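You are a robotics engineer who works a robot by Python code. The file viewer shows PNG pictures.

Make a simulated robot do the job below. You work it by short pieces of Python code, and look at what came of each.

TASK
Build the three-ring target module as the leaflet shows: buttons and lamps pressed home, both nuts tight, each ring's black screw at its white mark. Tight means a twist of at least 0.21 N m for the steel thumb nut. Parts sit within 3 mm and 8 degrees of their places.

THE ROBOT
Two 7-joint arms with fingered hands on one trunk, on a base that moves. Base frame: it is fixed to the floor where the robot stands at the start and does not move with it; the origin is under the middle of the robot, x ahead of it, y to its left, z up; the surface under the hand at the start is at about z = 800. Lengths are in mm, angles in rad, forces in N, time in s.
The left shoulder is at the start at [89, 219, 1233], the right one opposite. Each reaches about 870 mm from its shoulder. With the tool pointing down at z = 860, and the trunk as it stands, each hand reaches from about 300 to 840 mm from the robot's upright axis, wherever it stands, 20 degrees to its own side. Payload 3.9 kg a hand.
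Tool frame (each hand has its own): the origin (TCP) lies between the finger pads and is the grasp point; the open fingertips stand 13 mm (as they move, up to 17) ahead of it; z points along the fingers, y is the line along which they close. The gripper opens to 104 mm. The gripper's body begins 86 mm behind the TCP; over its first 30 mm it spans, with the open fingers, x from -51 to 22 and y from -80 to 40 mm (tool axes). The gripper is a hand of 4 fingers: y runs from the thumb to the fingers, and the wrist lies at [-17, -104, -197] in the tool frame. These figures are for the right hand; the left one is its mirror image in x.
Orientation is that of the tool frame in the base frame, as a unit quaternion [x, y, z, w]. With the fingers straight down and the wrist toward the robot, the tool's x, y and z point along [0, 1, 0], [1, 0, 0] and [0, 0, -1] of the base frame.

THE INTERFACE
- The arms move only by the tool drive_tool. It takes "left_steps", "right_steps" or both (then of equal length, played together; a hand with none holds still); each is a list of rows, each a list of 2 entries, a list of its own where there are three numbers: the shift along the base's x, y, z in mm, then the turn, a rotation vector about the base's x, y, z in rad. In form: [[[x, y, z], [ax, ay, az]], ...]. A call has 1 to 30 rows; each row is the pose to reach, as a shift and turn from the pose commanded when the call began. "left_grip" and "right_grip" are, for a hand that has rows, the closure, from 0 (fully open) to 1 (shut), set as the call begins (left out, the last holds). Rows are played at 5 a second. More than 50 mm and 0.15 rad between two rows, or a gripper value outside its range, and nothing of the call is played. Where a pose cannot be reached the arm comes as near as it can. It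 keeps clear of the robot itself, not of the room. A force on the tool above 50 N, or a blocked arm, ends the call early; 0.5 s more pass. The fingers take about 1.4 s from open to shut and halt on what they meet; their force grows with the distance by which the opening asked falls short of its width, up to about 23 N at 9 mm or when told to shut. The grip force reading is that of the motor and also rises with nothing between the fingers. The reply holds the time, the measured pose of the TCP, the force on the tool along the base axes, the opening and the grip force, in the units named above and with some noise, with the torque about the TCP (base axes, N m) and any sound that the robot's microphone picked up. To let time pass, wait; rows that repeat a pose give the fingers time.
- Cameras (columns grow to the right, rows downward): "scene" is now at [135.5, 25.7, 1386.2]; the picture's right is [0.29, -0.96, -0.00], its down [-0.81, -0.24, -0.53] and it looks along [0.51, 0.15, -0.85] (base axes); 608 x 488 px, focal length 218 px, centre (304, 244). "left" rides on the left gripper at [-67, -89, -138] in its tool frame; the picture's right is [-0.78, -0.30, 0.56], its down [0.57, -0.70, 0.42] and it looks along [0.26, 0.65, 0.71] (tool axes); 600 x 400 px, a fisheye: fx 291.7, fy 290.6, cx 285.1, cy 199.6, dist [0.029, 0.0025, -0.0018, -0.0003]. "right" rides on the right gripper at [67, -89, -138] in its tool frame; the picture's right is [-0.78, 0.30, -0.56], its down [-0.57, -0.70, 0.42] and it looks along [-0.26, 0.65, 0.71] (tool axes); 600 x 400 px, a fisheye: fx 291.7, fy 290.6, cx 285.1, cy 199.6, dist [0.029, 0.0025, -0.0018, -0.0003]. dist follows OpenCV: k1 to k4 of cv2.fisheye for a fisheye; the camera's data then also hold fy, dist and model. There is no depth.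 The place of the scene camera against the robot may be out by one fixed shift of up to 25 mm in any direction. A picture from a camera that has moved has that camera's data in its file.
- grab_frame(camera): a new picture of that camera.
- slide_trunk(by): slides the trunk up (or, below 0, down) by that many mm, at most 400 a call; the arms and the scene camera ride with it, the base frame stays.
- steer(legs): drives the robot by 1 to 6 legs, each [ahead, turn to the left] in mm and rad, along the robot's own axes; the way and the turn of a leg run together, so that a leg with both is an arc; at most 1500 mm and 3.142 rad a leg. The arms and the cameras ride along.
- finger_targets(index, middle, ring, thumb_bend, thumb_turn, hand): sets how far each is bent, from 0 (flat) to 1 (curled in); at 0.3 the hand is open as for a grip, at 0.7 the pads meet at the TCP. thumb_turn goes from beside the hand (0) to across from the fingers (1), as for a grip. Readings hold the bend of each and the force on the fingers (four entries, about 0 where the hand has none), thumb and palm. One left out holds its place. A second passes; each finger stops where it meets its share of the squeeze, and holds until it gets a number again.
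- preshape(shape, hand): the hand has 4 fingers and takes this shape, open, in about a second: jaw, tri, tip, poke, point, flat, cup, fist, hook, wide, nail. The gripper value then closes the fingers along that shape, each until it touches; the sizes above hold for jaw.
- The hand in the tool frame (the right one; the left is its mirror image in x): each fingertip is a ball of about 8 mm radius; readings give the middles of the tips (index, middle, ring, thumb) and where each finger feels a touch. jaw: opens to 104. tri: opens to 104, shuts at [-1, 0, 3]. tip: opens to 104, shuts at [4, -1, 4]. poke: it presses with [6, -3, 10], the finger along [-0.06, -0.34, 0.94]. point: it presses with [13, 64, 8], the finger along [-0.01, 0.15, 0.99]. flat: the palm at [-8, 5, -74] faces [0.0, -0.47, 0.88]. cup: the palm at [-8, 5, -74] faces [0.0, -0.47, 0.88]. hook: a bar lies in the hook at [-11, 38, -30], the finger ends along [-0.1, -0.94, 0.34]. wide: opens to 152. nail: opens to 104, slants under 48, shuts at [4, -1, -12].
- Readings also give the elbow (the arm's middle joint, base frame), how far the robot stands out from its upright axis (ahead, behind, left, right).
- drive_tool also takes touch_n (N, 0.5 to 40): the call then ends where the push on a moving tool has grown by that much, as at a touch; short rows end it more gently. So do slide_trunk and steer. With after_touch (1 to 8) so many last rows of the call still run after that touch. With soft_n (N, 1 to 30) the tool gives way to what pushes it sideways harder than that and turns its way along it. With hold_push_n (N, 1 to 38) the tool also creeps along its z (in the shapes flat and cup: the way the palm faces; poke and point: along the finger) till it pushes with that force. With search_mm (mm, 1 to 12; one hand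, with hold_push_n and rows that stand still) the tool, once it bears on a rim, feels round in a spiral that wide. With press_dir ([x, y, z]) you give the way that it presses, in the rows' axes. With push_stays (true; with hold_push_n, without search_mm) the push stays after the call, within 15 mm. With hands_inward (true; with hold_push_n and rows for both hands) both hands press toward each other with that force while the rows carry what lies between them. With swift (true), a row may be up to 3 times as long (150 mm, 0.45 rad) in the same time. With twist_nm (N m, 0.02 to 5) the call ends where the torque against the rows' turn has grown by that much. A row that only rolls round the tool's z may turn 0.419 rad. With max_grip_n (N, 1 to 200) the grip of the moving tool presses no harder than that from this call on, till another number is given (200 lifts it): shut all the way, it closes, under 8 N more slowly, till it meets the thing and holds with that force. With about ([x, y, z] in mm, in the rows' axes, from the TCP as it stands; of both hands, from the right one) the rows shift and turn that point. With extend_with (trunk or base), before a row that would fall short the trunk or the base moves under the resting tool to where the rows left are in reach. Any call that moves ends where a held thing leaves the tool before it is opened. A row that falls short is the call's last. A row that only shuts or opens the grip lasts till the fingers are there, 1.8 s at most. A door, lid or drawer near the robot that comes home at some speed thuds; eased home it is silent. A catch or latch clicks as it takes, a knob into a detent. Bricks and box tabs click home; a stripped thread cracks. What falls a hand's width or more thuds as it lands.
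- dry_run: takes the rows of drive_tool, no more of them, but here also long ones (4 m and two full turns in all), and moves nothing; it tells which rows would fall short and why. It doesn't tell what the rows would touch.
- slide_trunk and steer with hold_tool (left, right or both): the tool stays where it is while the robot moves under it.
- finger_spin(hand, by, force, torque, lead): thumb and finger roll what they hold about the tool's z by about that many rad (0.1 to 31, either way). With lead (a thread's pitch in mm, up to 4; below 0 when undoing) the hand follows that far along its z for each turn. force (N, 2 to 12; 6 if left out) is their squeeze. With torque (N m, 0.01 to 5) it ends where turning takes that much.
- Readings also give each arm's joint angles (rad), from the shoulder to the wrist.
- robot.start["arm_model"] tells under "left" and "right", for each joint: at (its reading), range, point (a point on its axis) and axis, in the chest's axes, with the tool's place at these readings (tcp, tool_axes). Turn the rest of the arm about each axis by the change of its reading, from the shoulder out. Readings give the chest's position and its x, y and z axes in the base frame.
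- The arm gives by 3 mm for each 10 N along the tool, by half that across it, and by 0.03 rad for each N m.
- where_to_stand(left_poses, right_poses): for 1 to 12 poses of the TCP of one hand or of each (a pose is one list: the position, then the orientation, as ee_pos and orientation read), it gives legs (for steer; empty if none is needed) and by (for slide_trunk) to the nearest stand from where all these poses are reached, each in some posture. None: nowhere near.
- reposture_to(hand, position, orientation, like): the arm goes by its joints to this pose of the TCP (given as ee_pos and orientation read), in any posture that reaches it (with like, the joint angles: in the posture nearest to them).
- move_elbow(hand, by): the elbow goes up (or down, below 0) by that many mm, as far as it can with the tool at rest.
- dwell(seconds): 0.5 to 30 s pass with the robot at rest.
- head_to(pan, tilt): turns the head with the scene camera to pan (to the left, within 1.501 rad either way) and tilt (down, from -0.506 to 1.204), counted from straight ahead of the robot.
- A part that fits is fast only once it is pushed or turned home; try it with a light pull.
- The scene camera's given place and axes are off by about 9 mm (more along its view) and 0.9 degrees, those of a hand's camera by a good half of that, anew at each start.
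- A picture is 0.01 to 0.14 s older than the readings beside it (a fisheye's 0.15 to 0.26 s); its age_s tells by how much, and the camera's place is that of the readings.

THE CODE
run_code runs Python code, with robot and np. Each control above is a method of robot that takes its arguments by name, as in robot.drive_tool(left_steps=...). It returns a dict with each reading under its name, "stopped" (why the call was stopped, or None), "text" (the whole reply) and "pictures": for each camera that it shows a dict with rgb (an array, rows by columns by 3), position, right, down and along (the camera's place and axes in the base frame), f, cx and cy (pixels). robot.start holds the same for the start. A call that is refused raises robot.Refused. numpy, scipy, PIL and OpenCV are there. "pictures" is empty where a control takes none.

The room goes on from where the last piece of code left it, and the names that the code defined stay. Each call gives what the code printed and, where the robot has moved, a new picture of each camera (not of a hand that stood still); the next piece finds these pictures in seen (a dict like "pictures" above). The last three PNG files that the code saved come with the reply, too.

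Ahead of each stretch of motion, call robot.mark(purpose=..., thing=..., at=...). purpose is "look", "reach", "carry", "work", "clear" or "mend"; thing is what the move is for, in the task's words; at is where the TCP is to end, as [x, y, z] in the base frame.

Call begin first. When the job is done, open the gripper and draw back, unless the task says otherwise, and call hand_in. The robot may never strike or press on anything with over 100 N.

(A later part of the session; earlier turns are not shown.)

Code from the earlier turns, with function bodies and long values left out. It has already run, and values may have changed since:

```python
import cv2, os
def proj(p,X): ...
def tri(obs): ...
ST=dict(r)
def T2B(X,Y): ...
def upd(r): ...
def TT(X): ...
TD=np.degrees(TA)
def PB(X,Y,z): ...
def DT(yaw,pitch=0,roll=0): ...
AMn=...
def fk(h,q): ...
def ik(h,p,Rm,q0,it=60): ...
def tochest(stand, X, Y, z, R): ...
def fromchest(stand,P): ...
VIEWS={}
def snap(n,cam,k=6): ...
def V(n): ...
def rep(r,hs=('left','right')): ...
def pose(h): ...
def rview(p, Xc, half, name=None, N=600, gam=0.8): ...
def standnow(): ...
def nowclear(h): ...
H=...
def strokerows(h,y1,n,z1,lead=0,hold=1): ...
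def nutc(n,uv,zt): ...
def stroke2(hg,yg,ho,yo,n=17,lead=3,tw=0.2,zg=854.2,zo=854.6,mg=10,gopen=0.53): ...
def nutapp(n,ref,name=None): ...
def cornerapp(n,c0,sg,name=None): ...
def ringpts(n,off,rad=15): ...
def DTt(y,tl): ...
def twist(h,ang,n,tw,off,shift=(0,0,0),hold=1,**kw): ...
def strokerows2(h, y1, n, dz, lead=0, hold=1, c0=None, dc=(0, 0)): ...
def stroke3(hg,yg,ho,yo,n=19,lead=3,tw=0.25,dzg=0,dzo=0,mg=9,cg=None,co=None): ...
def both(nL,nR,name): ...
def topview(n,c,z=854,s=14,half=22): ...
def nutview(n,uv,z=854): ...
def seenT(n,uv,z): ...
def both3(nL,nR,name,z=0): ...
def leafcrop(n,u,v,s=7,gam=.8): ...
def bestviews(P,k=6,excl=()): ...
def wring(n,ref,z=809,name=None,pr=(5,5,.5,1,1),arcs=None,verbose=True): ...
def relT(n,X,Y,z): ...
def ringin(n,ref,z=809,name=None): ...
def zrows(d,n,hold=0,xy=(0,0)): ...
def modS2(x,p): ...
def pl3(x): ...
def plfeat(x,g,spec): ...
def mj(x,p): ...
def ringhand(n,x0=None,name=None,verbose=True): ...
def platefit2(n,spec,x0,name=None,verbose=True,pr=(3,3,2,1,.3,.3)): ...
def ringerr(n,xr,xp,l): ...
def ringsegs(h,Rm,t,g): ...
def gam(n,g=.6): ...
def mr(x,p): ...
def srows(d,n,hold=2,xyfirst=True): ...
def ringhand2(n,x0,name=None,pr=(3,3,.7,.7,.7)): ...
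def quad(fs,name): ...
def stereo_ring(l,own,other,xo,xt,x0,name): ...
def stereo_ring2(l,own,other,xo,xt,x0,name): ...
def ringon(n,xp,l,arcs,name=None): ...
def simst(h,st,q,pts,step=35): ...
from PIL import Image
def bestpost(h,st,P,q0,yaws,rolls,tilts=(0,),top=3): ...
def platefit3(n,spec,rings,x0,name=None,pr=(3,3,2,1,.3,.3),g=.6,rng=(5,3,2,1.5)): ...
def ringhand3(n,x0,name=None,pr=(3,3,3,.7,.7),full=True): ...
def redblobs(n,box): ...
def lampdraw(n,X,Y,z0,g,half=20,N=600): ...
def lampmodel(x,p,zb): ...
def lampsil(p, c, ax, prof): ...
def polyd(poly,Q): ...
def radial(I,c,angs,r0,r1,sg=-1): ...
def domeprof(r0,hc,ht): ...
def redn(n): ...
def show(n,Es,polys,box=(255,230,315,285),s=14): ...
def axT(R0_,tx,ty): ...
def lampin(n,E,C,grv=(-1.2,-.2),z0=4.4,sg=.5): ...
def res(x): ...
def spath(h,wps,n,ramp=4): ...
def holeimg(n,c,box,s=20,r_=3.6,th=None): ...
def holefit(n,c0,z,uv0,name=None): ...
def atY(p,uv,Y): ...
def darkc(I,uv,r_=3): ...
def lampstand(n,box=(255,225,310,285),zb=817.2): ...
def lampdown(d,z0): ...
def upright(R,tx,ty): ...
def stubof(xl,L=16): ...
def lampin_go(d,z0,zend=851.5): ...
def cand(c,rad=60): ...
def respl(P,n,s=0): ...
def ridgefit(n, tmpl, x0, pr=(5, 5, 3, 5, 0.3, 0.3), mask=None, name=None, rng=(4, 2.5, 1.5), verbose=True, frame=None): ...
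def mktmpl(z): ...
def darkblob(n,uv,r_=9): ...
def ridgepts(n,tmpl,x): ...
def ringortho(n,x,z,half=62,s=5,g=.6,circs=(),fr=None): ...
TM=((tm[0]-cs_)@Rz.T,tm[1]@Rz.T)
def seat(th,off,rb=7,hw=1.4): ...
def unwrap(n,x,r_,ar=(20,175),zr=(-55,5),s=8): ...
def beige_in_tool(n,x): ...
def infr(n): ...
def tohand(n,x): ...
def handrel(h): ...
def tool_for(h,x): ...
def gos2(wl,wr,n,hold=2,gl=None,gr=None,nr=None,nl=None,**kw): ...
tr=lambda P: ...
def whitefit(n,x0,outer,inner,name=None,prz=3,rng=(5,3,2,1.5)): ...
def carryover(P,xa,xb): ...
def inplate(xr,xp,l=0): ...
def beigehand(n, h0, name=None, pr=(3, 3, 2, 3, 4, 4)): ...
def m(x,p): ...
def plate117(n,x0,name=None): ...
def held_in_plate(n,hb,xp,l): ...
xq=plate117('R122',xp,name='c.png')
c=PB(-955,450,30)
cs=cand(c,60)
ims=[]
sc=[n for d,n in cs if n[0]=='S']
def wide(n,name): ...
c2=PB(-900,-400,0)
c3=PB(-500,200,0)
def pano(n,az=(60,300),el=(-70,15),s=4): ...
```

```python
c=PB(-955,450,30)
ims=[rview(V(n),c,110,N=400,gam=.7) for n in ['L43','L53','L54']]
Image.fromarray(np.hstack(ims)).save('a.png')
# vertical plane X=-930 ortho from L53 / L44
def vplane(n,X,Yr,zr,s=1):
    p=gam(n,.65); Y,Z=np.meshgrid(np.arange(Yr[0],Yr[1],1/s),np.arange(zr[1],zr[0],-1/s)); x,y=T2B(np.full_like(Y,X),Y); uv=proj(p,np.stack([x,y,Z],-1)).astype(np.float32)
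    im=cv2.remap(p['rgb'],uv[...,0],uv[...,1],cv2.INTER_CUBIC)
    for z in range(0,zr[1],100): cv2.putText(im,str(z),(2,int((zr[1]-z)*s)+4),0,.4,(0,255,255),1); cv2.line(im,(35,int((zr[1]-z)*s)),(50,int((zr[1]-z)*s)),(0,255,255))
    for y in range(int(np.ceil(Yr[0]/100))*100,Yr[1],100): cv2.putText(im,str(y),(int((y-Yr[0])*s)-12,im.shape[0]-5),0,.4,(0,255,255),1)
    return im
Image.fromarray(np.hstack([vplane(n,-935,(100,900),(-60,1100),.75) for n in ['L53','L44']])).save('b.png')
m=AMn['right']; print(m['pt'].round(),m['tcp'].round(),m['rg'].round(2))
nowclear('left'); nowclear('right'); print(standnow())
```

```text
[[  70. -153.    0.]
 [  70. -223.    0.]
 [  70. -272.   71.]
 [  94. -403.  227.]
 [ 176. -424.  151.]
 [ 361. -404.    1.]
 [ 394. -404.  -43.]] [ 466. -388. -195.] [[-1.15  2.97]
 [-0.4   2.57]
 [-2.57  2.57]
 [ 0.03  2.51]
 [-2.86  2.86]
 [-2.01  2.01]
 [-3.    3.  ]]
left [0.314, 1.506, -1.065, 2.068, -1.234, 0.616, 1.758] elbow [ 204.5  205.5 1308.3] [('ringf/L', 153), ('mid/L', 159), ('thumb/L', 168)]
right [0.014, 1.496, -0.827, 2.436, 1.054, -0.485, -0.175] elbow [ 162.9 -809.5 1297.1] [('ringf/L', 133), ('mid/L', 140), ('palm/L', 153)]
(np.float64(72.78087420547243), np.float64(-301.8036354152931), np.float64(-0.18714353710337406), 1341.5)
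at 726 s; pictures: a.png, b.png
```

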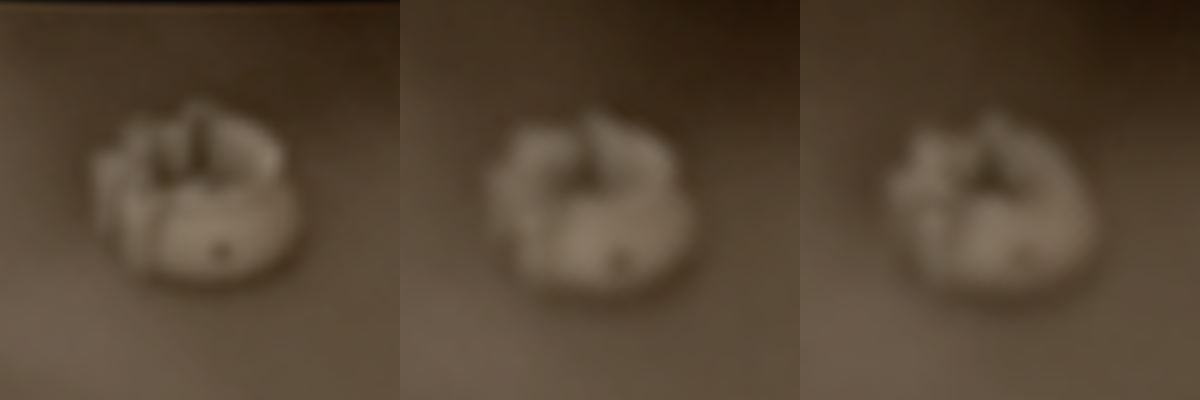

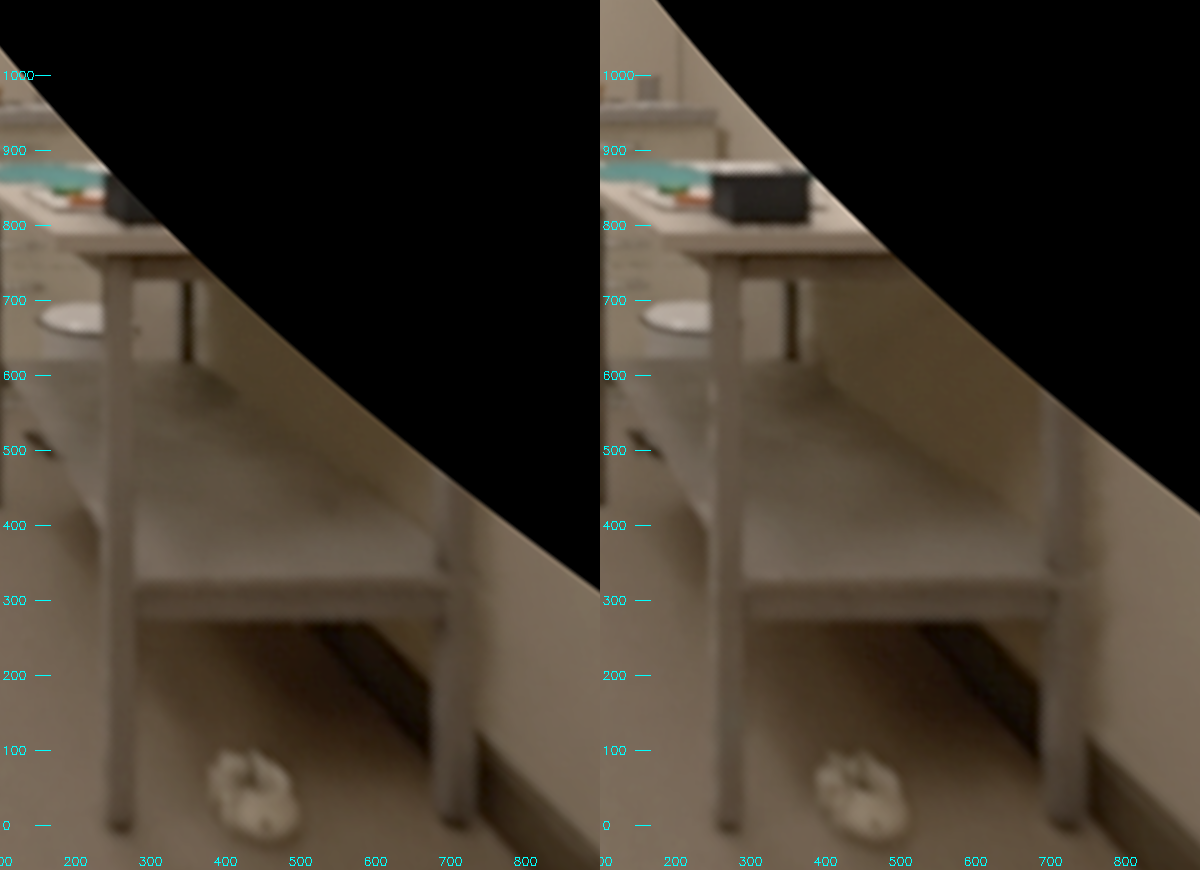

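```python
st=standnow()
def rel(a,l,dz,st=None):
    st=st or standnow(); return fromchest(st,np.array([a,l,dz],float))
tR=rel(440,-230,-360); tL=rel(430,250,-340); print(tR,tL)
pR,RR=pose('right'); pL,RL=pose('left')
qR=simst('right',st,np.array(ST['right_joint angles']),[(TT(pR),RR),(tR,DT(7))])
qL=simst('left',st,np.array(ST['left_joint angles']),[(TT(pL),RL),(tL,DT(-20))])
d=robot.dry_run(left_steps=spath('left',[(PB(*tL),DT(-20))],10),right_steps=spath('right',[(PB(*tR),DT(7))],10)); print(d['text'][:400])
# pick posture
for sx,cz in [(-330,600),(-330,650),(-370,650),(-370,600)]:
    s2=(sx,200,180,cz); p_,Rm=tochest(s2,-961,449,48,DT(187)); q,ok=ik('right',p_,Rm,qR,200)
    pts=fromchest(s2,fk('right',q)[2]); print(sx,cz,ok,q.round(2),'elbow',pts[3].round(),'j6',pts[5].round(),'j7',pts[6].round())
```

```text
[ 512.027 -533.24   981.5  ] [ 503.595  -53.209 1001.5  ]
  [ 512. -533.  982.] True [-0.14  1.09 -0.52  2.36  0.28 -1.05  0.9 ] elbow [ 134. -775. 1194.] worst (70, 'mid/L') end [('mid/L', 70), ('ringf/L', 99)]
  [ 504.  -53. 1002.] True [-0.28  0.63  0.16  2.17 -2.33  1.23  2.95] elbow [  92.   93. 1113.] worst (79, 'mid/L') end [('mid/L', 79), ('ringf/L', 98)]
every row is in reach
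left fingertips at the last pose, as now bent (base frame): [[556.0, 69.0, 998.0], [558.0, 92.0, 997.0], [493.0, 116.0, 1055.0], [438.0, 90.0, 1000.0]]
right fingertips at the last pose, as now bent (base frame): [[687.0, -340.0, 979.0], [696.0, -361.0, 978.0], [643.0, -404.0, 1036.0], [582.0, -397.0, 981.0]]
-330 600 True [ 0.45  0.6  -0.85  1.14  0.4  -0.56  0.66] elbow [-549.  556.  385.] j6 [-859.  478.  245.] j7 [-892.  474.  201.]
-330 650 True [ 0.5   0.47 -0.91  0.86  0.4  -0.4   0.65] elbow [-564.  521.  426.] j6 [-859.  478.  244.] j7 [-892.  474.  201.]
-370 650 True [ 0.35  0.55 -0.86  1.08  0.25 -0.45  0.74] elbow [-563.  548.  416.] j6 [-859.  478.  245.] j7 [-892.  474.  201.]
-370 600 True [ 0.32  0.66 -0.82  1.32  0.3  -0.6   0.74] elbow [-553.  577.  379.] j6 [-859.  478.  244.] j7 [-892.  474.  201.]
at 726 s; pictures: scene
```

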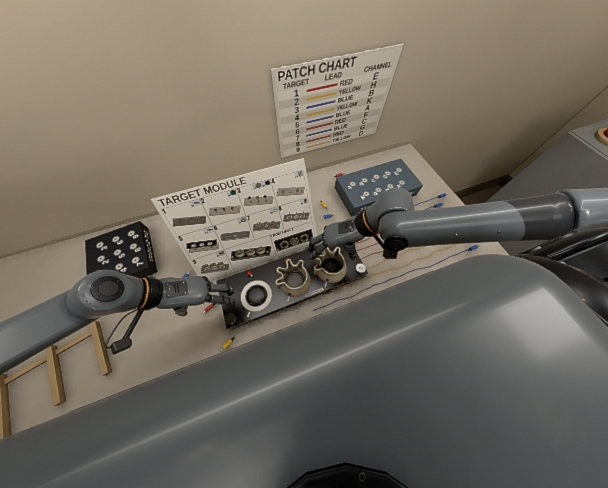

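```python
tR=rel(425,-230,-350); tL=rel(400,250,-330)
qL=simst('left',st,np.array(ST['left_joint angles']),[(TT(pL),RL),(tL,DT(-60))])
robot.mark(purpose='clear',thing='target module',at=PB(*tR).round().tolist())
r=gos2([(PB(*tL),DT(-60))],[(PB(430,-495,965),DT(45)),(PB(*tR),DT(7))],9,hold=0)
print(ST['stands out']); nowclear('left'); nowclear('right'); print(standnow())
```

```text
[ 474.  -53. 1012.] True [ 0.32  1.75 -0.93  2.06 -0.97  0.47  2.03] elbow [ 186.  207. 1379.] worst (112, 'ringf/L') end [('ringf/L', 112), ('mid/L', 115)]
Traceback (most recent call last):
  File "code305", line 5, in <module>
    r=gos2([(PB(*tL),DT(-60))],[(PB(430,-495,965),DT(45)),(PB(*tR),DT(7))],9,hold=0)
  File "code275", line 11, in gos2
    r=upd(robot.drive_tool(**a,**kw)); rep(r)
          ~~~~~~~~~~~~~~~~^^^^^^^^^^
Refused: row 4 steps farther than a row can; nothing moved
at 726 s; pictures: scene
```

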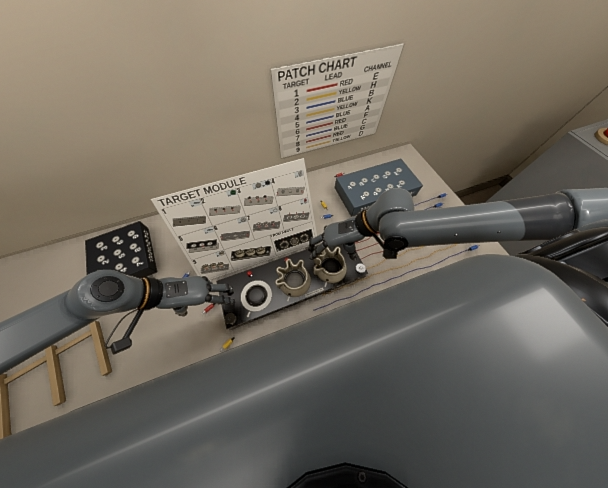

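```python
r=gos2([(PB(*tL),DT(-60))],[(PB(430,-495,965),DT(45)),(PB(*tR),DT(7))],12,hold=0)
print(ST['stands out']); nowclear('left'); nowclear('right'); print(standnow())
```

```text
t 728.4 stopped: None
  left T [ 472.7  -53.8 1010. ] yawT -60.2 tiltT [-0.4 -0.1] F [ 0.6  0.3 -0.3] Tq [ 0.   -0.02  0.  ] gap 104.0 gf 0.1 [0.1, 0.0, 0.0, 0.1, 0.1, 0.1]
  right T [ 497.5 -533.3  991.2] yawT 7.1 tiltT [-0.2 -0.2] F [-0.4  0.5 -0.2] Tq [ 0.    0.   -0.02] gap 103.4 gf 0.1 [0.0, 0.0, 0.0, 0.1, 0.0, 0.0]
[504.0, 237.0, 579.0, 554.0]
left [0.323, 1.751, -0.935, 2.063, -0.967, 0.476, 2.026] elbow [ 183.3  208.7 1380.5] [('ringf/L', 112), ('mid/L', 115), ('palm/L', 134)]
right [-0.202, 1.108, -0.478, 2.423, 0.278, -1.072, 0.895] elbow [ 119.5 -775.  1200.8] [('mid/L', 87), ('ringf/L', 114), ('palm/L', 117)]
(np.float64(73.22015367191494), np.float64(-301.71976915055), np.float64(-0.19266306798018284), 1341.5)
at 728 s; pictures: scene, right, left
```

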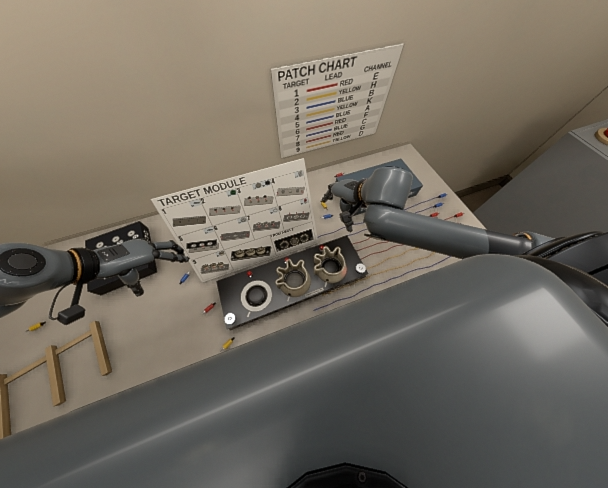

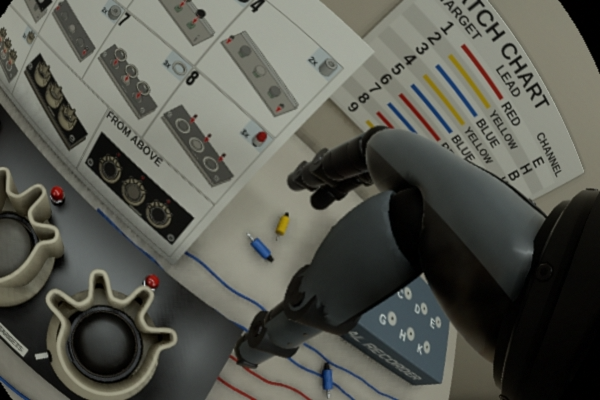

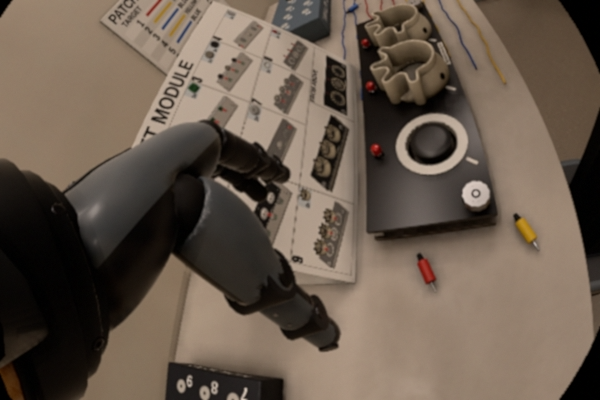

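```python
snap('S31','scene'); snap('L94','left'); snap('R123','right')
robot.mark(purpose='mend',thing='fallen beige ring',at=PB(-961,449,48).round().tolist())
r=upd(robot.steer(legs=[[-673,-np.radians(91.0)],[0,-np.radians(88.8)]])); rep(r); print(standnow(),ST['stands out'])
snap('S32','scene'); snap('R124','right'); snap('L95','left')
Image.fromarray(cv2.resize(gam('S32',.65)['rgb'],None,fx=2,fy=2,interpolation=cv2.INTER_CUBIC)).save('a.png')
```

```text
t 736.4 stopped: None
  left T [-752.5 -115.  1010. ] yawT 120.3 tiltT [0.3 0.2] F [-0.1 -0.5 -0.7] Tq [ 0.02 -0.01  0.01] gap 104.0 gf 0.0 [0.0, 0.0, 0.0, 0.0, 0.0, 0.0]
  right T [-782.6  364.2  991.6] yawT -172.5 tiltT [-0.1  0. ] F [-0.3 -0.4 -0.4] Tq [-0.02 -0.    0.05] gap 103.4 gf 0.0 [0.0, 0.0, 0.0, 0.0, 0.1, 0.0]
  >> cut short: leg 1
(np.float64(-356.807263678863), np.float64(136.62352134973798), np.float64(-179.639373808154), 1341.1) [504.0, 240.0, 579.0, 553.0]
at 736 s; pictures: scene, right, left, a.png
```

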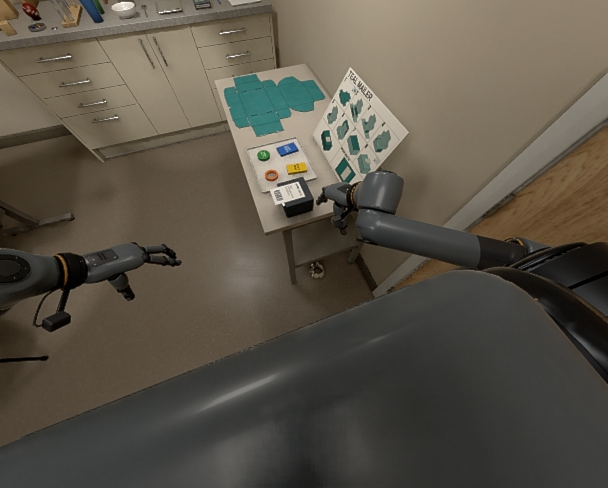

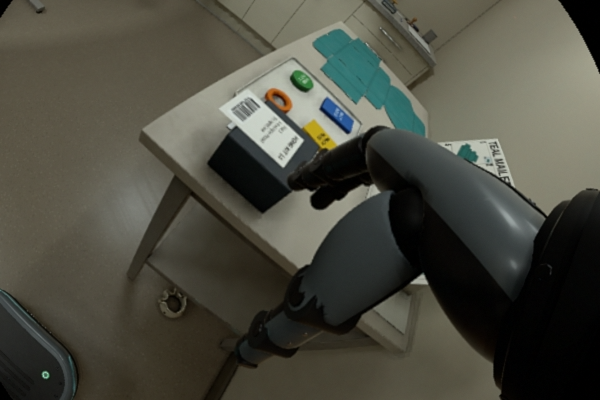

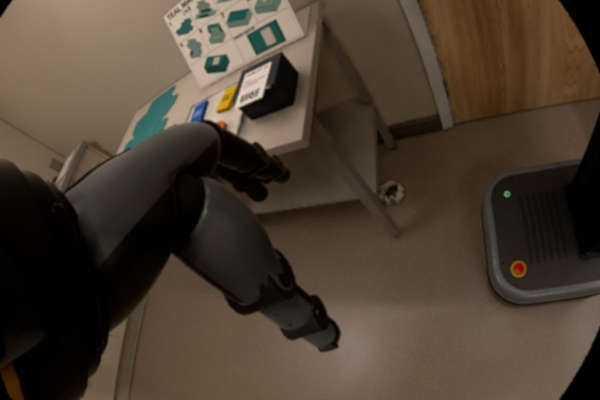

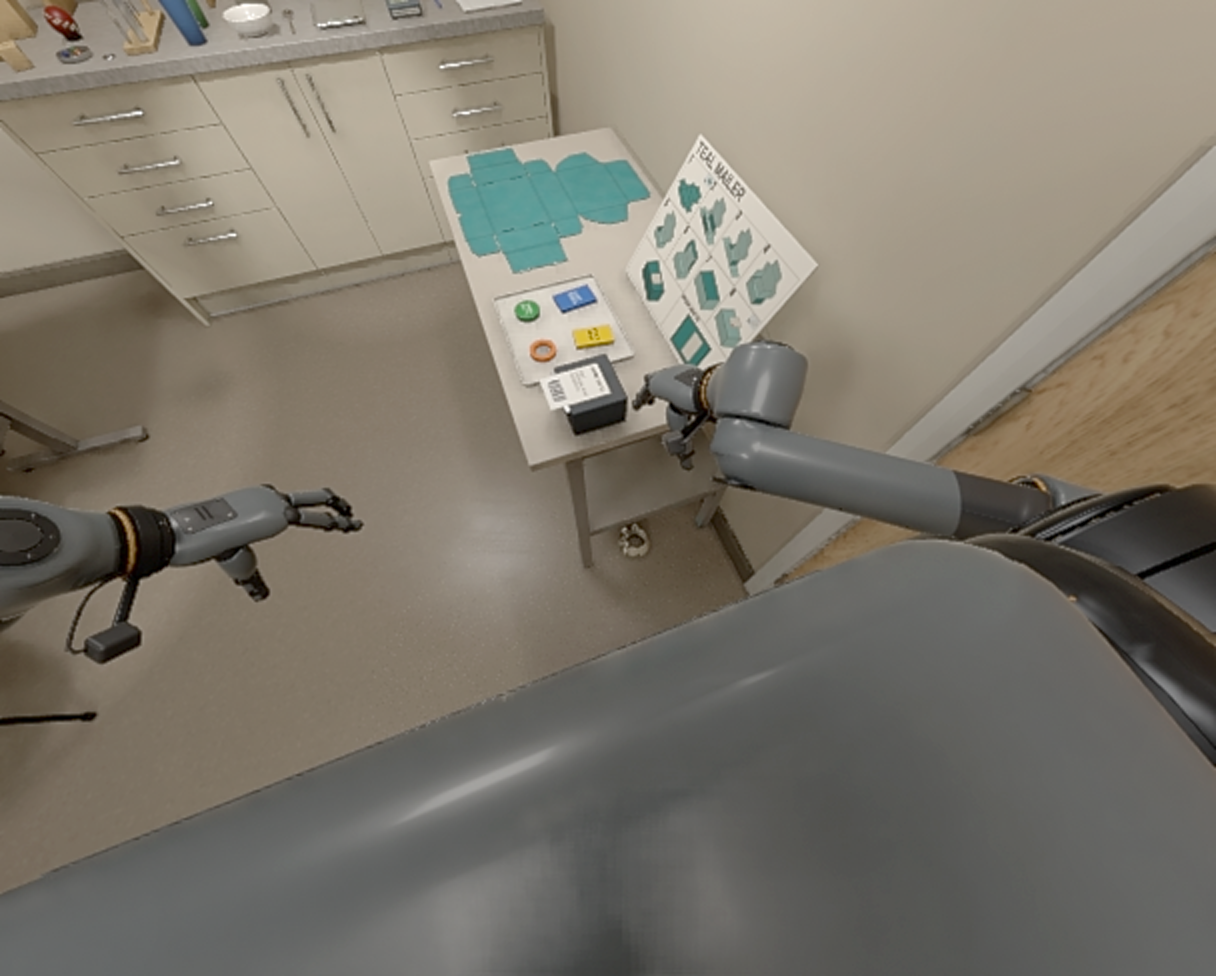

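```python
print(r['text'][-500:])
def Z(n,box,s,g=.6):
    im=gam(n,g)['rgb'][box[1]:box[3],box[0]:box[2]]; im=cv2.resize(im,None,fx=s,fy=s,interpolation=cv2.INTER_CUBIC)
    for u in range(int(np.ceil(box[0]/20))*20,box[2],20): cv2.putText(im,str(u),(int((u-box[0]+.5)*s)-10,10),0,.35,(255,255,0),1); cv2.line(im,(int((u-box[0]+.5)*s),12),(int((u-box[0]+.5)*s),18),(255,255,0))
    for v in range(int(np.ceil(box[1]/20))*20,box[3],20): cv2.putText(im,str(v),(0,int((v-box[1]+.5)*s)+4),0,.35,(255,255,0),1); cv2.line(im,(24,int((v-box[1]+.5)*s)),(30,int((v-box[1]+.5)*s)),(255,255,0))
    return im
Image.fromarray(Z('S32',(250,190,400,310),7)).save('a.png')
Image.fromarray(Z('R124',(100,110,300,400),4,.5)).save('b.png')
Image.fromarray(Z('L95',(240,0,520,260),4,.5)).save('c.png')
```

```text
9, 59.6, 2.4], [-10.9, 58.8, 4.5], [-29.3, -6.8, -53.5], [-0.1, -60.2, 0.8]]
right_joint angles: [-0.206, 1.107, -0.478, 2.423, 0.272, -1.068, 0.897]
right_elbow: [-561.6, 477.6, 1198.9]
trunk travel left (down, up): [-794.0, 146.0]
robot x, y, heading: [-380.4, 34.3, -2.864]
stands out: [504.0, 240.0, 579.0, 553.0]
chest position: [-380.5, 34.6, 1341.1]
chest axes: [[-0.9607, -0.2776, -0.0005], [0.2776, -0.9607, -0.0005], [-0.0003, -0.0006, 1.0]]
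head pan, tilt: [-0.351, 1.098]
cut short: leg 1
at 736 s; pictures: a.png, b.png, c.png
```

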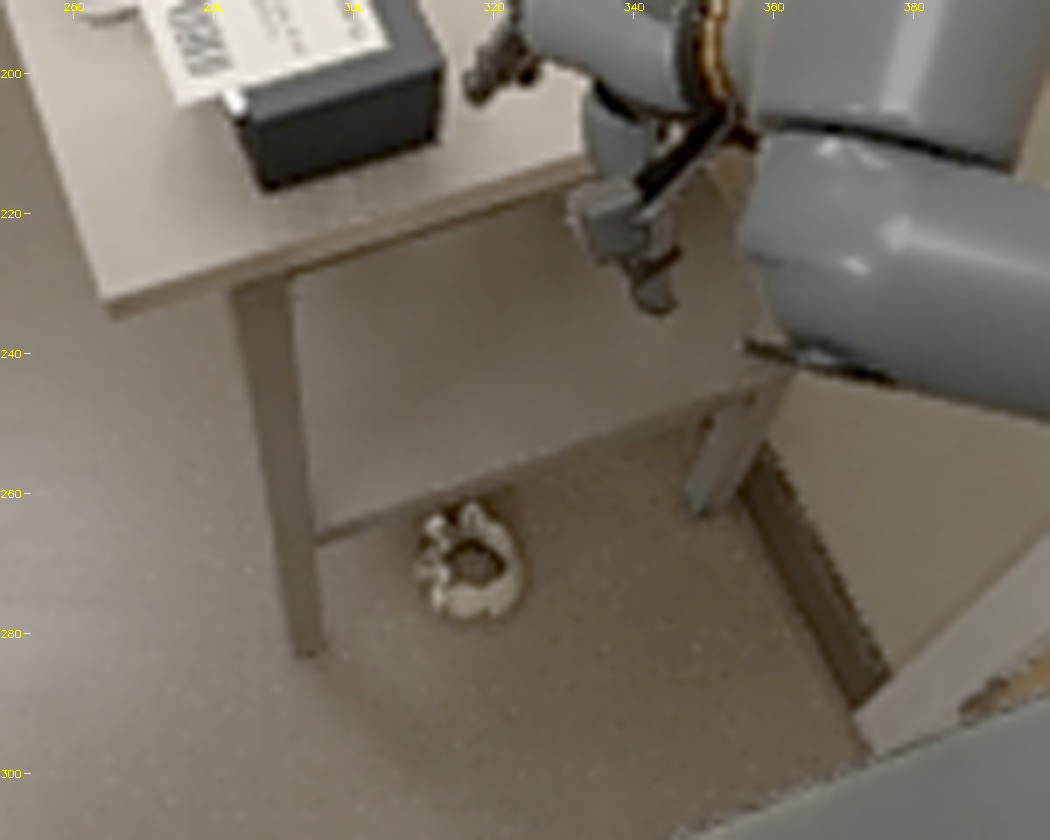

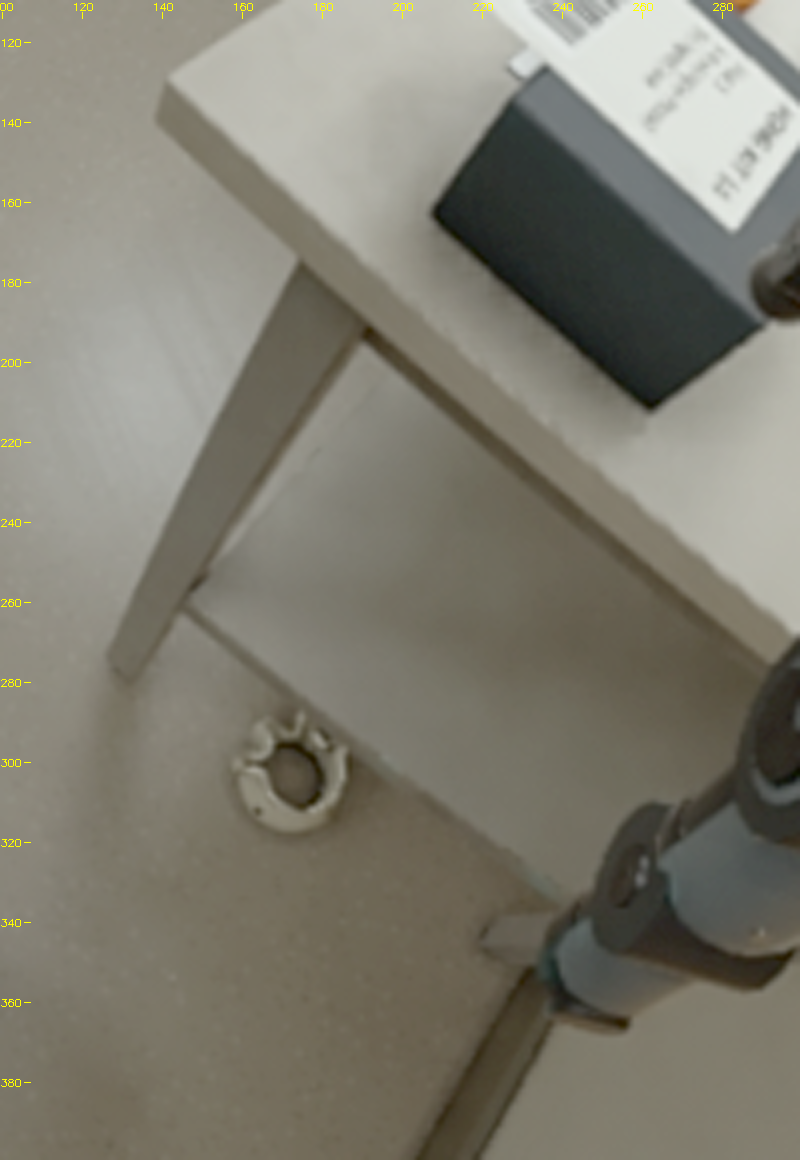

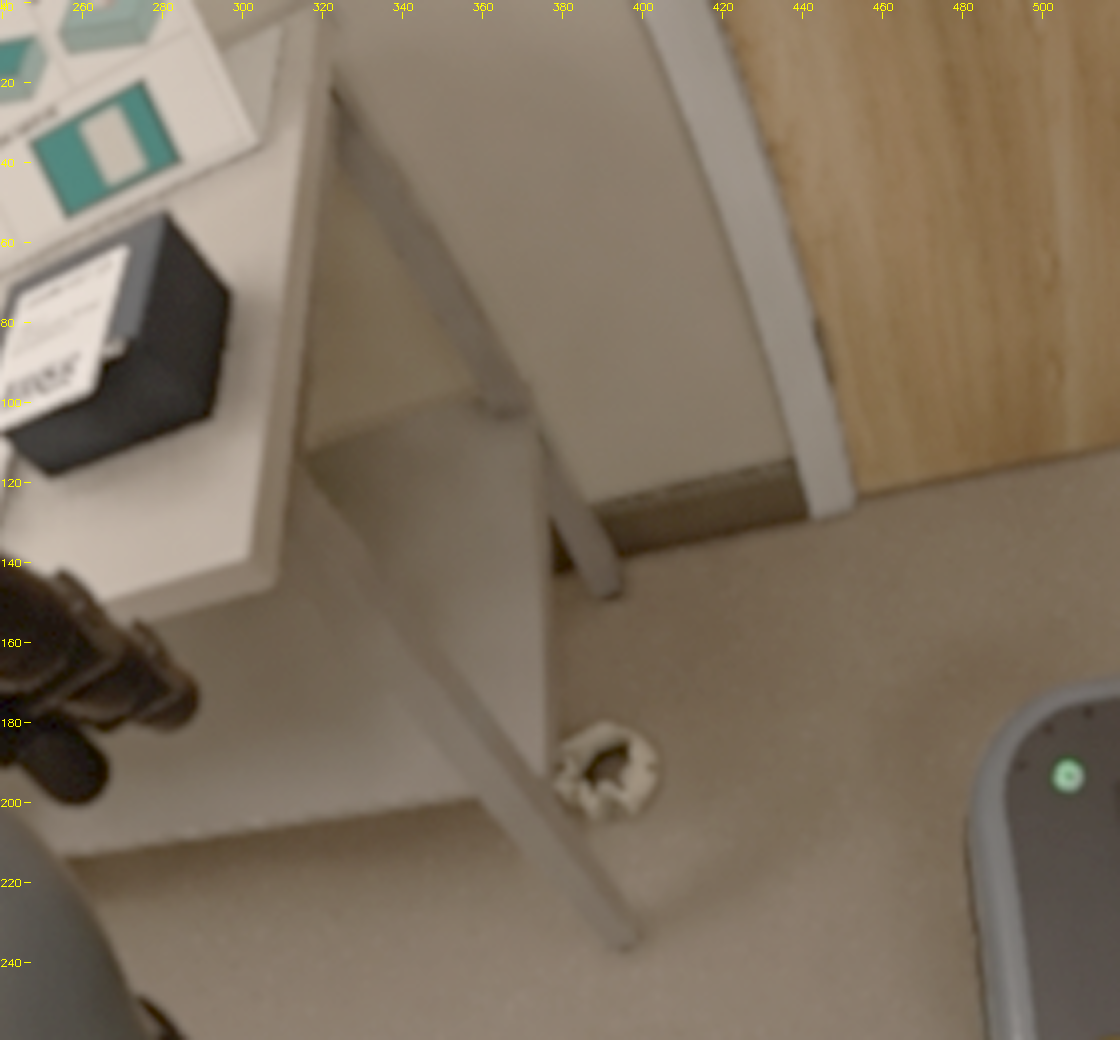

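```python
S,R_,L_=V('S32'),V('R124'),V('L95')
def T3(name,obs):
    X,e=tri(obs); print(name,TT(X),e); return TT(X)
T3('top corner',[(S,264.3,232.3),(R_,141.2,129.3),(L_,301.7,138.7)])
T3('box corner',[(S,287.8,217),(R_,207.3,162.5),(L_,292.5,103.5)])
T3('leg foot front',[(S,293.3,283.3),(R_,128.8,276.5),(L_,398.5,234.5)])
T3('ring',[(S,316.8,269.2),(R_,172.5,302.3),(L_,390.5,191.5)])
T3('shelf/leg',[(S,294.8,264.8),(R_,146.5,259.5)])
T3('far leg foot',[(S,350,263.3),(R_,220.5,345),(L_,392.5,148.5)])
for z in (280,300,320,340):
    print(z,'S',H(S,(294.8,264.8),z),H(S,(345,247.5),z),'R',H(R_,(147,259.5),z),H(R_,(235,332),z),'L',H(L_,(374.5,190),z),H(L_,(374.5,120),z))
print('wall',H(L_,(395,138.5),0),H(L_,(441,129),0),H(L_,(447,128.5),0),H(L_,(500,115.5),0),H(S,(371,290),0),H(R_,(205,397),0))
print('base',[H(L_,uv,z) for uv in [(483,210),(486,250),(515,169.5)] for z in (100,200)])
print('top edge',H(R_,(141.2,129.3),790),H(R_,(290,264),790),H(L_,(301.7,138.7),790),H(L_,(317,20),790))
```

```text
top corner [-908.7  161.5  798.4] [array([ 2.9, -1.1]), array([-5.1, -3.1]), array([-0.8,  2.4])]
box corner [-938.9  262.2  806.7] [array([ 2.2, -0.8]), array([-4.5, -2.6]), array([-0.5,  1.1])]
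leg foot front [-923.8  248.    10.4] [array([ 1.6, -0.8]), array([-2.3, -1.1]), array([-0.2,  0.9])]
ring [-945.1  429.7   62.3] [array([ 1.4, -0.2]), array([-2. , -1.2]), array([-0.7,  0.3])]
shelf/leg [-962.   272.   228.2] [array([0.6, 0.5]), array([ 0.2, -1.6])]
far leg foot [-930.4  684.4   17.9] [array([ 0.7, -1.4]), array([-1.9, -0.3]), array([0.9, 0.3])]
280 S [-946.3  264.6  280. ] [-949.9  598.9  280. ] R [-942.9  277.8  280. ] [-936.   620.2  280. ] L [-941.8  327.   280. ] [-935.7  652.1  280. ]
300 S [-938.6  262.8  300. ] [-942.1  591.5  300. ] R [-936.9  278.6  300. ] [-930.1  612.9  300. ] L [-935.1  315.7  300. ] [-929.1  633.3  300. ]
320 S [-930.8  260.9  320. ] [-934.3  584.2  320. ] R [-930.8  279.4  320. ] [-924.2  605.5  320. ] L [-928.4  304.4  320. ] [-922.5  614.6  320. ]
340 S [-923.  259.  340.] [-926.4  576.9  340. ] R [-924.7  280.2  340. ] [-918.2  598.2  340. ] L [-921.6  293.   340. ] [-915.9  595.8  340. ]
wall [-922.9  758.7    0. ] [-687.6  758.2    0. ] [-658.3  754.     0. ] [-390.   770.4    0. ] [-694.5  733.6    0. ] [-726.7  752.8    0. ]
base [array([-572.3,  277.2,  100. ]), array([-579.5,  235. ,  200. ]), array([-578.6,  127.8,  100. ]), array([-585.2,   99.8,  200. ]), array([-418.5,  421.6,  100. ]), array([-440.4,  365.6,  200. ])]
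top edge [-916.7  166.2  790. ] [-916.5  454.9  790. ] [-913.9  174.8  790. ] [-917.5  629.   790. ]
at 736 s; pictures: none, as the robot has not moved
```

```python
robot.mark(purpose='mend',thing='fallen beige ring',at=PB(-783,364,290).round().tolist())
r=upd(robot.slide_trunk(by=-400)); rep(r); print(standnow(),ST['stands out'])
snap('S33','scene',3); snap('R125','right',3); snap('L96','left',3)
if r['stopped'] is None:
    r=upd(robot.slide_trunk(by=-300)); rep(r); print(standnow(),ST['stands out'],ST['trunk travel left (down, up)'])
    snap('S34','scene'); snap('R126','right'); snap('L97','left')
    for n,f in (('S34','a.png'),('R126','b.png'),('L97','c.png')): Image.fromarray(cv2.resize(gam(n,.6)['rgb'],None,fx=2,fy=2,interpolation=cv2.INTER_CUBIC)).save(f)
```

```text
t 742.0 stopped: None
  left T [-752.6 -115.5  610.4] yawT 120.3 tiltT [0.2 0.1] F [0.2 0.1 0.6] Tq [ 0.01 -0.   -0.01] gap 104.0 gf 0.0 [0.1, 0.1, 0.1, 0.0, 0.1, 0.0]
  right T [-782.5  364.6  592.3] yawT -172.5 tiltT [-0.1  0. ] F [ 0.6 -0.5 -0.2] Tq [-0.   -0.01 -0.02] gap 103.4 gf 0.2 [0.1, 0.0, 0.0, 0.1, 0.1, 0.0]
(np.float64(-355.6104203093376), np.float64(136.0780252921694), np.float64(-179.6338695898316), 941.5) [504.0, 240.0, 579.0, 554.0]
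t 746.3 stopped: None
  left T [-752.3 -115.3  310.4] yawT 120.3 tiltT [0.3 0.1] F [-0.6  0.3 -0.2] Tq [-0.04 -0.01 -0.01] gap 104.0 gf 0.1 [0.1, 0.0, 0.1, 0.0, 0.1, 0.0]
  right T [-782.9  362.9  291.8] yawT -172.4 tiltT [-0.1  0. ] F [-0.7  0.6 -0.3] Tq [0.   0.   0.04] gap 103.4 gf 0.1 [0.0, 0.0, 0.1, 0.0, 0.0, 0.0]
(np.float64(-355.7609722164916), np.float64(135.91269494633934), np.float64(-179.6338695898316), 642.9) [504.0, 240.0, 579.0, 553.0] [-94.0, 846.0]
at 746 s; pictures: scene, right, left, a.png, b.png, c.png
```

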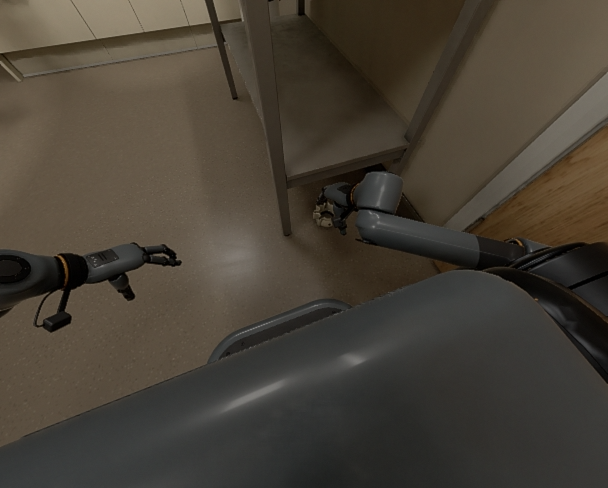

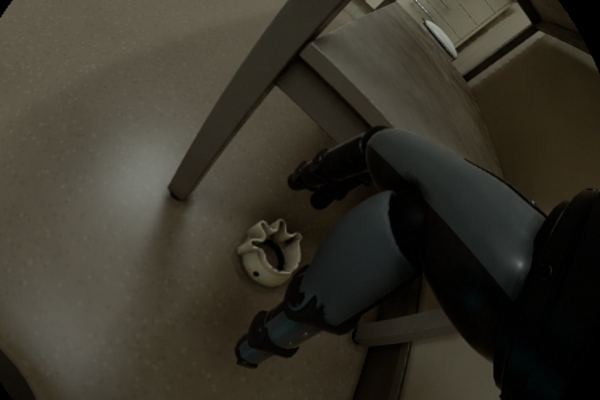

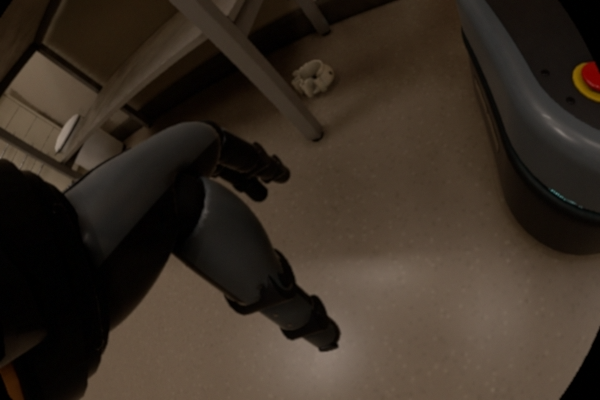

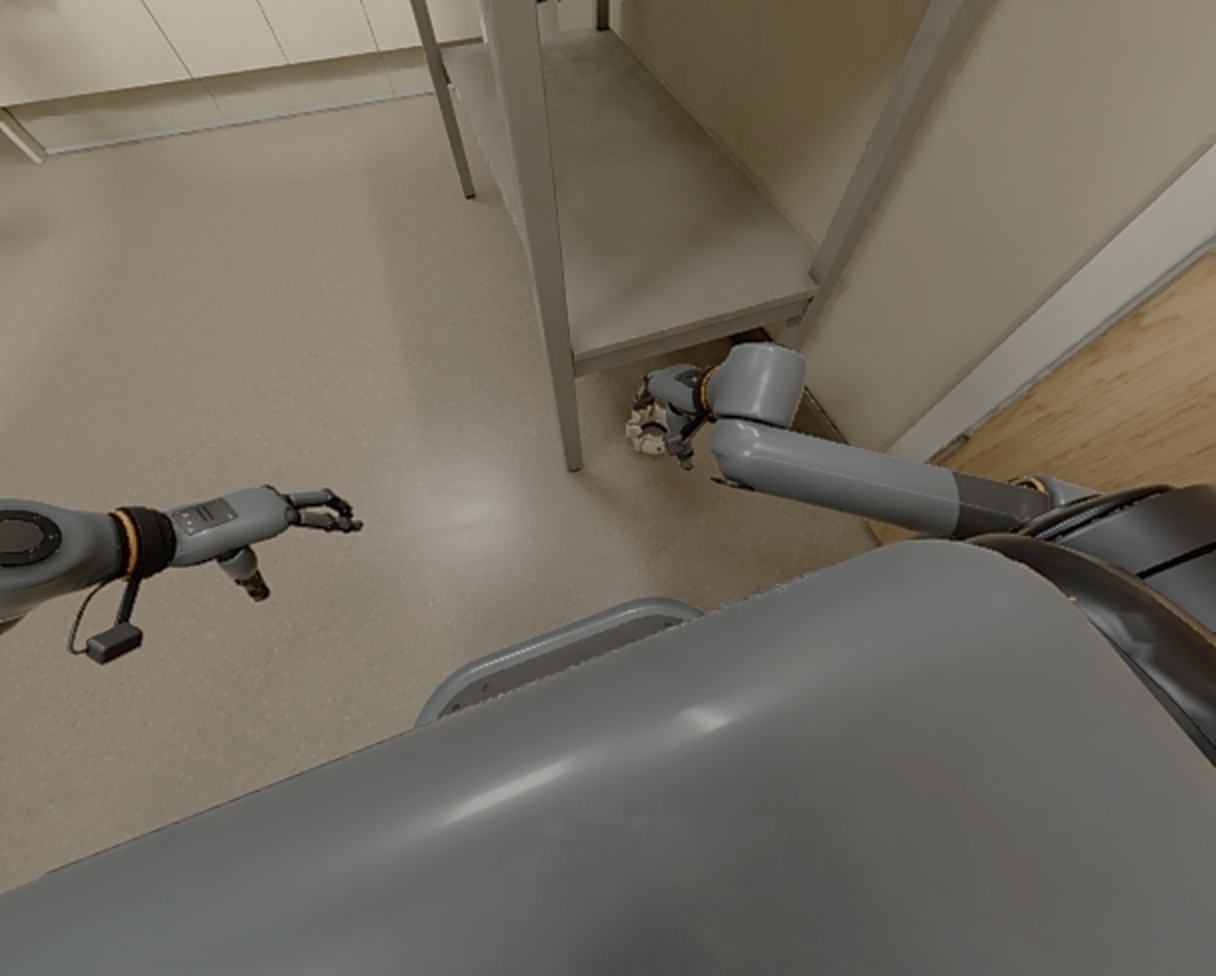

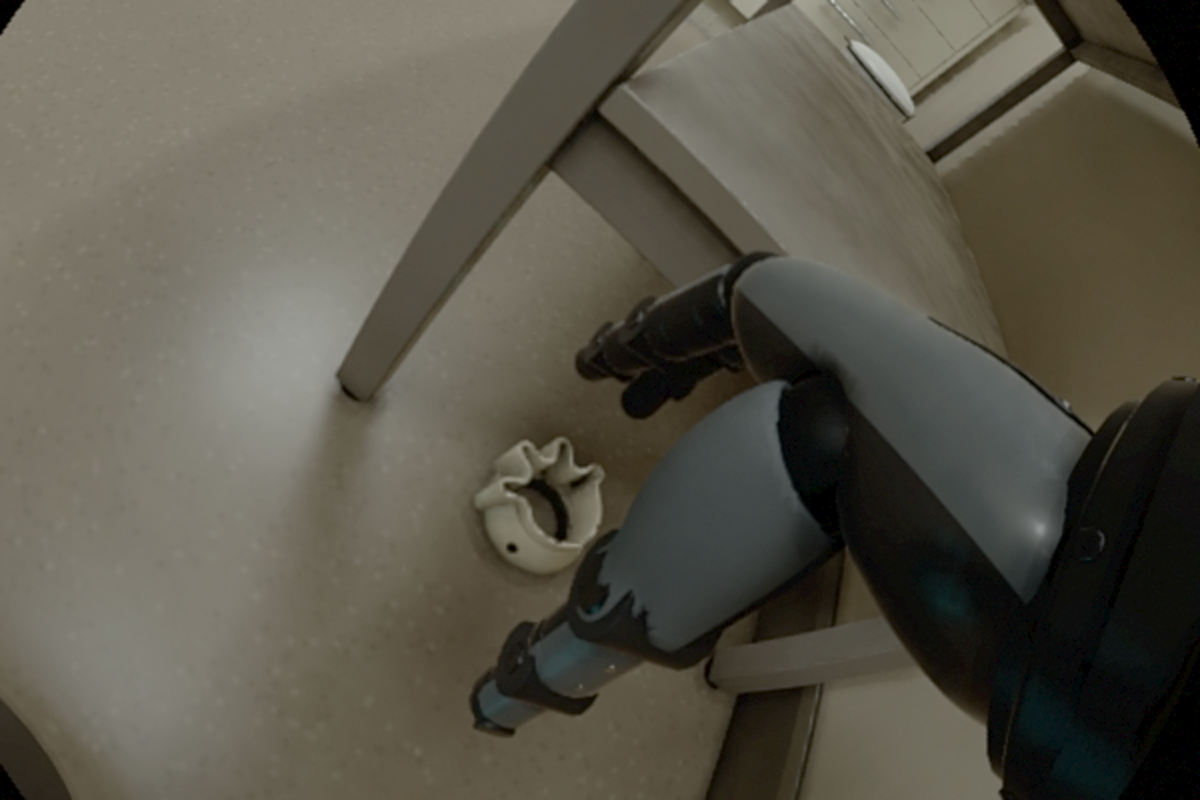

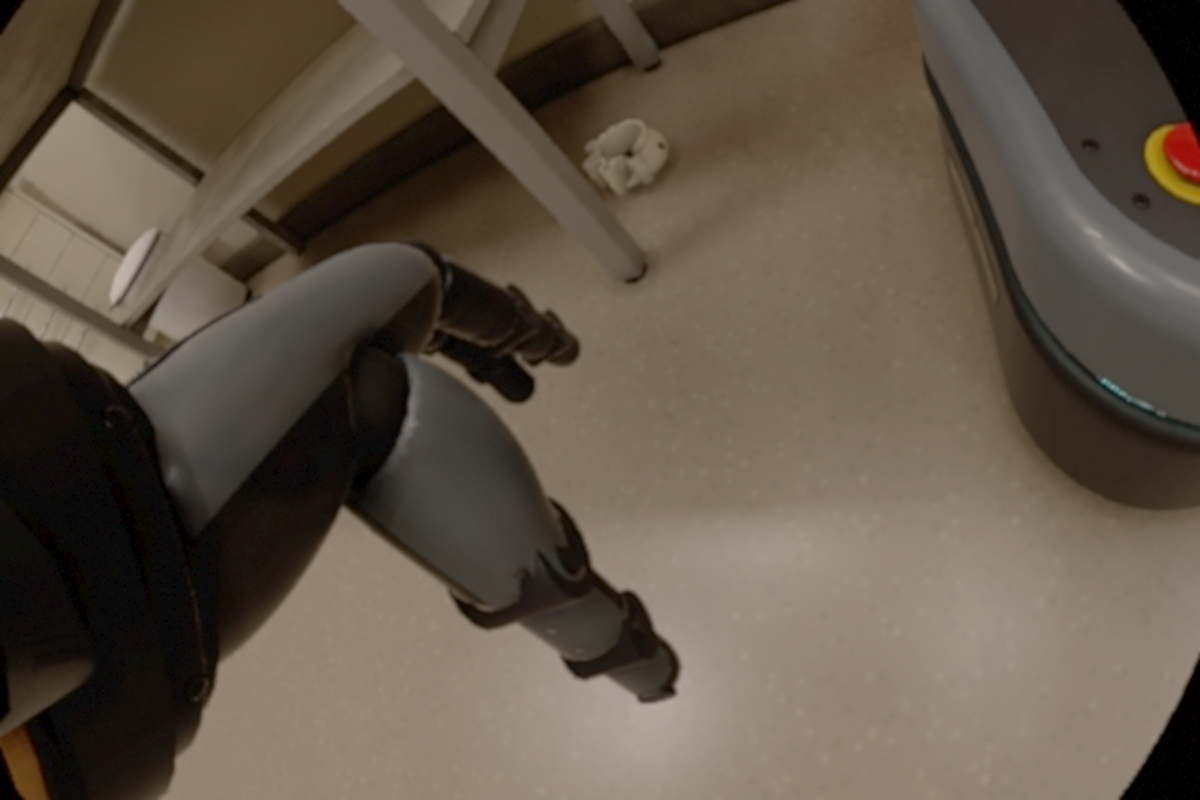

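```python
R6=V('R126')
print('ring guess',H(R6,(272,251),52), 'screw',H(R6,(255.7,273.8),25.7))
g=H(R6,(271,252),52)
sv=H(R6,(255.7,273.8),25.7); s0=np.degrees(np.arctan2(sv[1]-g[1],sv[0]-g[0])); print(s0)
x1=ridgefit('R126',TM,[g[0],g[1],52.3,s0,0,0],pr=(8,8,1,10,.3,.3),rng=(5,4,2.5,1.5),name='a.png')
Image.fromarray(Z('R126',(150,0,450,220),4,.5)).save('b.png')
Image.fromarray(Z('R125',(100,100,400,400),3,.5)).save('c.png')
```

```text
ring guess [-939.2  431.5   52. ] screw [-902.7  436.4   25.7]
9.077053800929418
R126 rim [-948.61  442.32   54.35   35.86   -0.07    1.45] n 116 med 0.26
at 746 s; pictures: a.png, b.png, c.png
```

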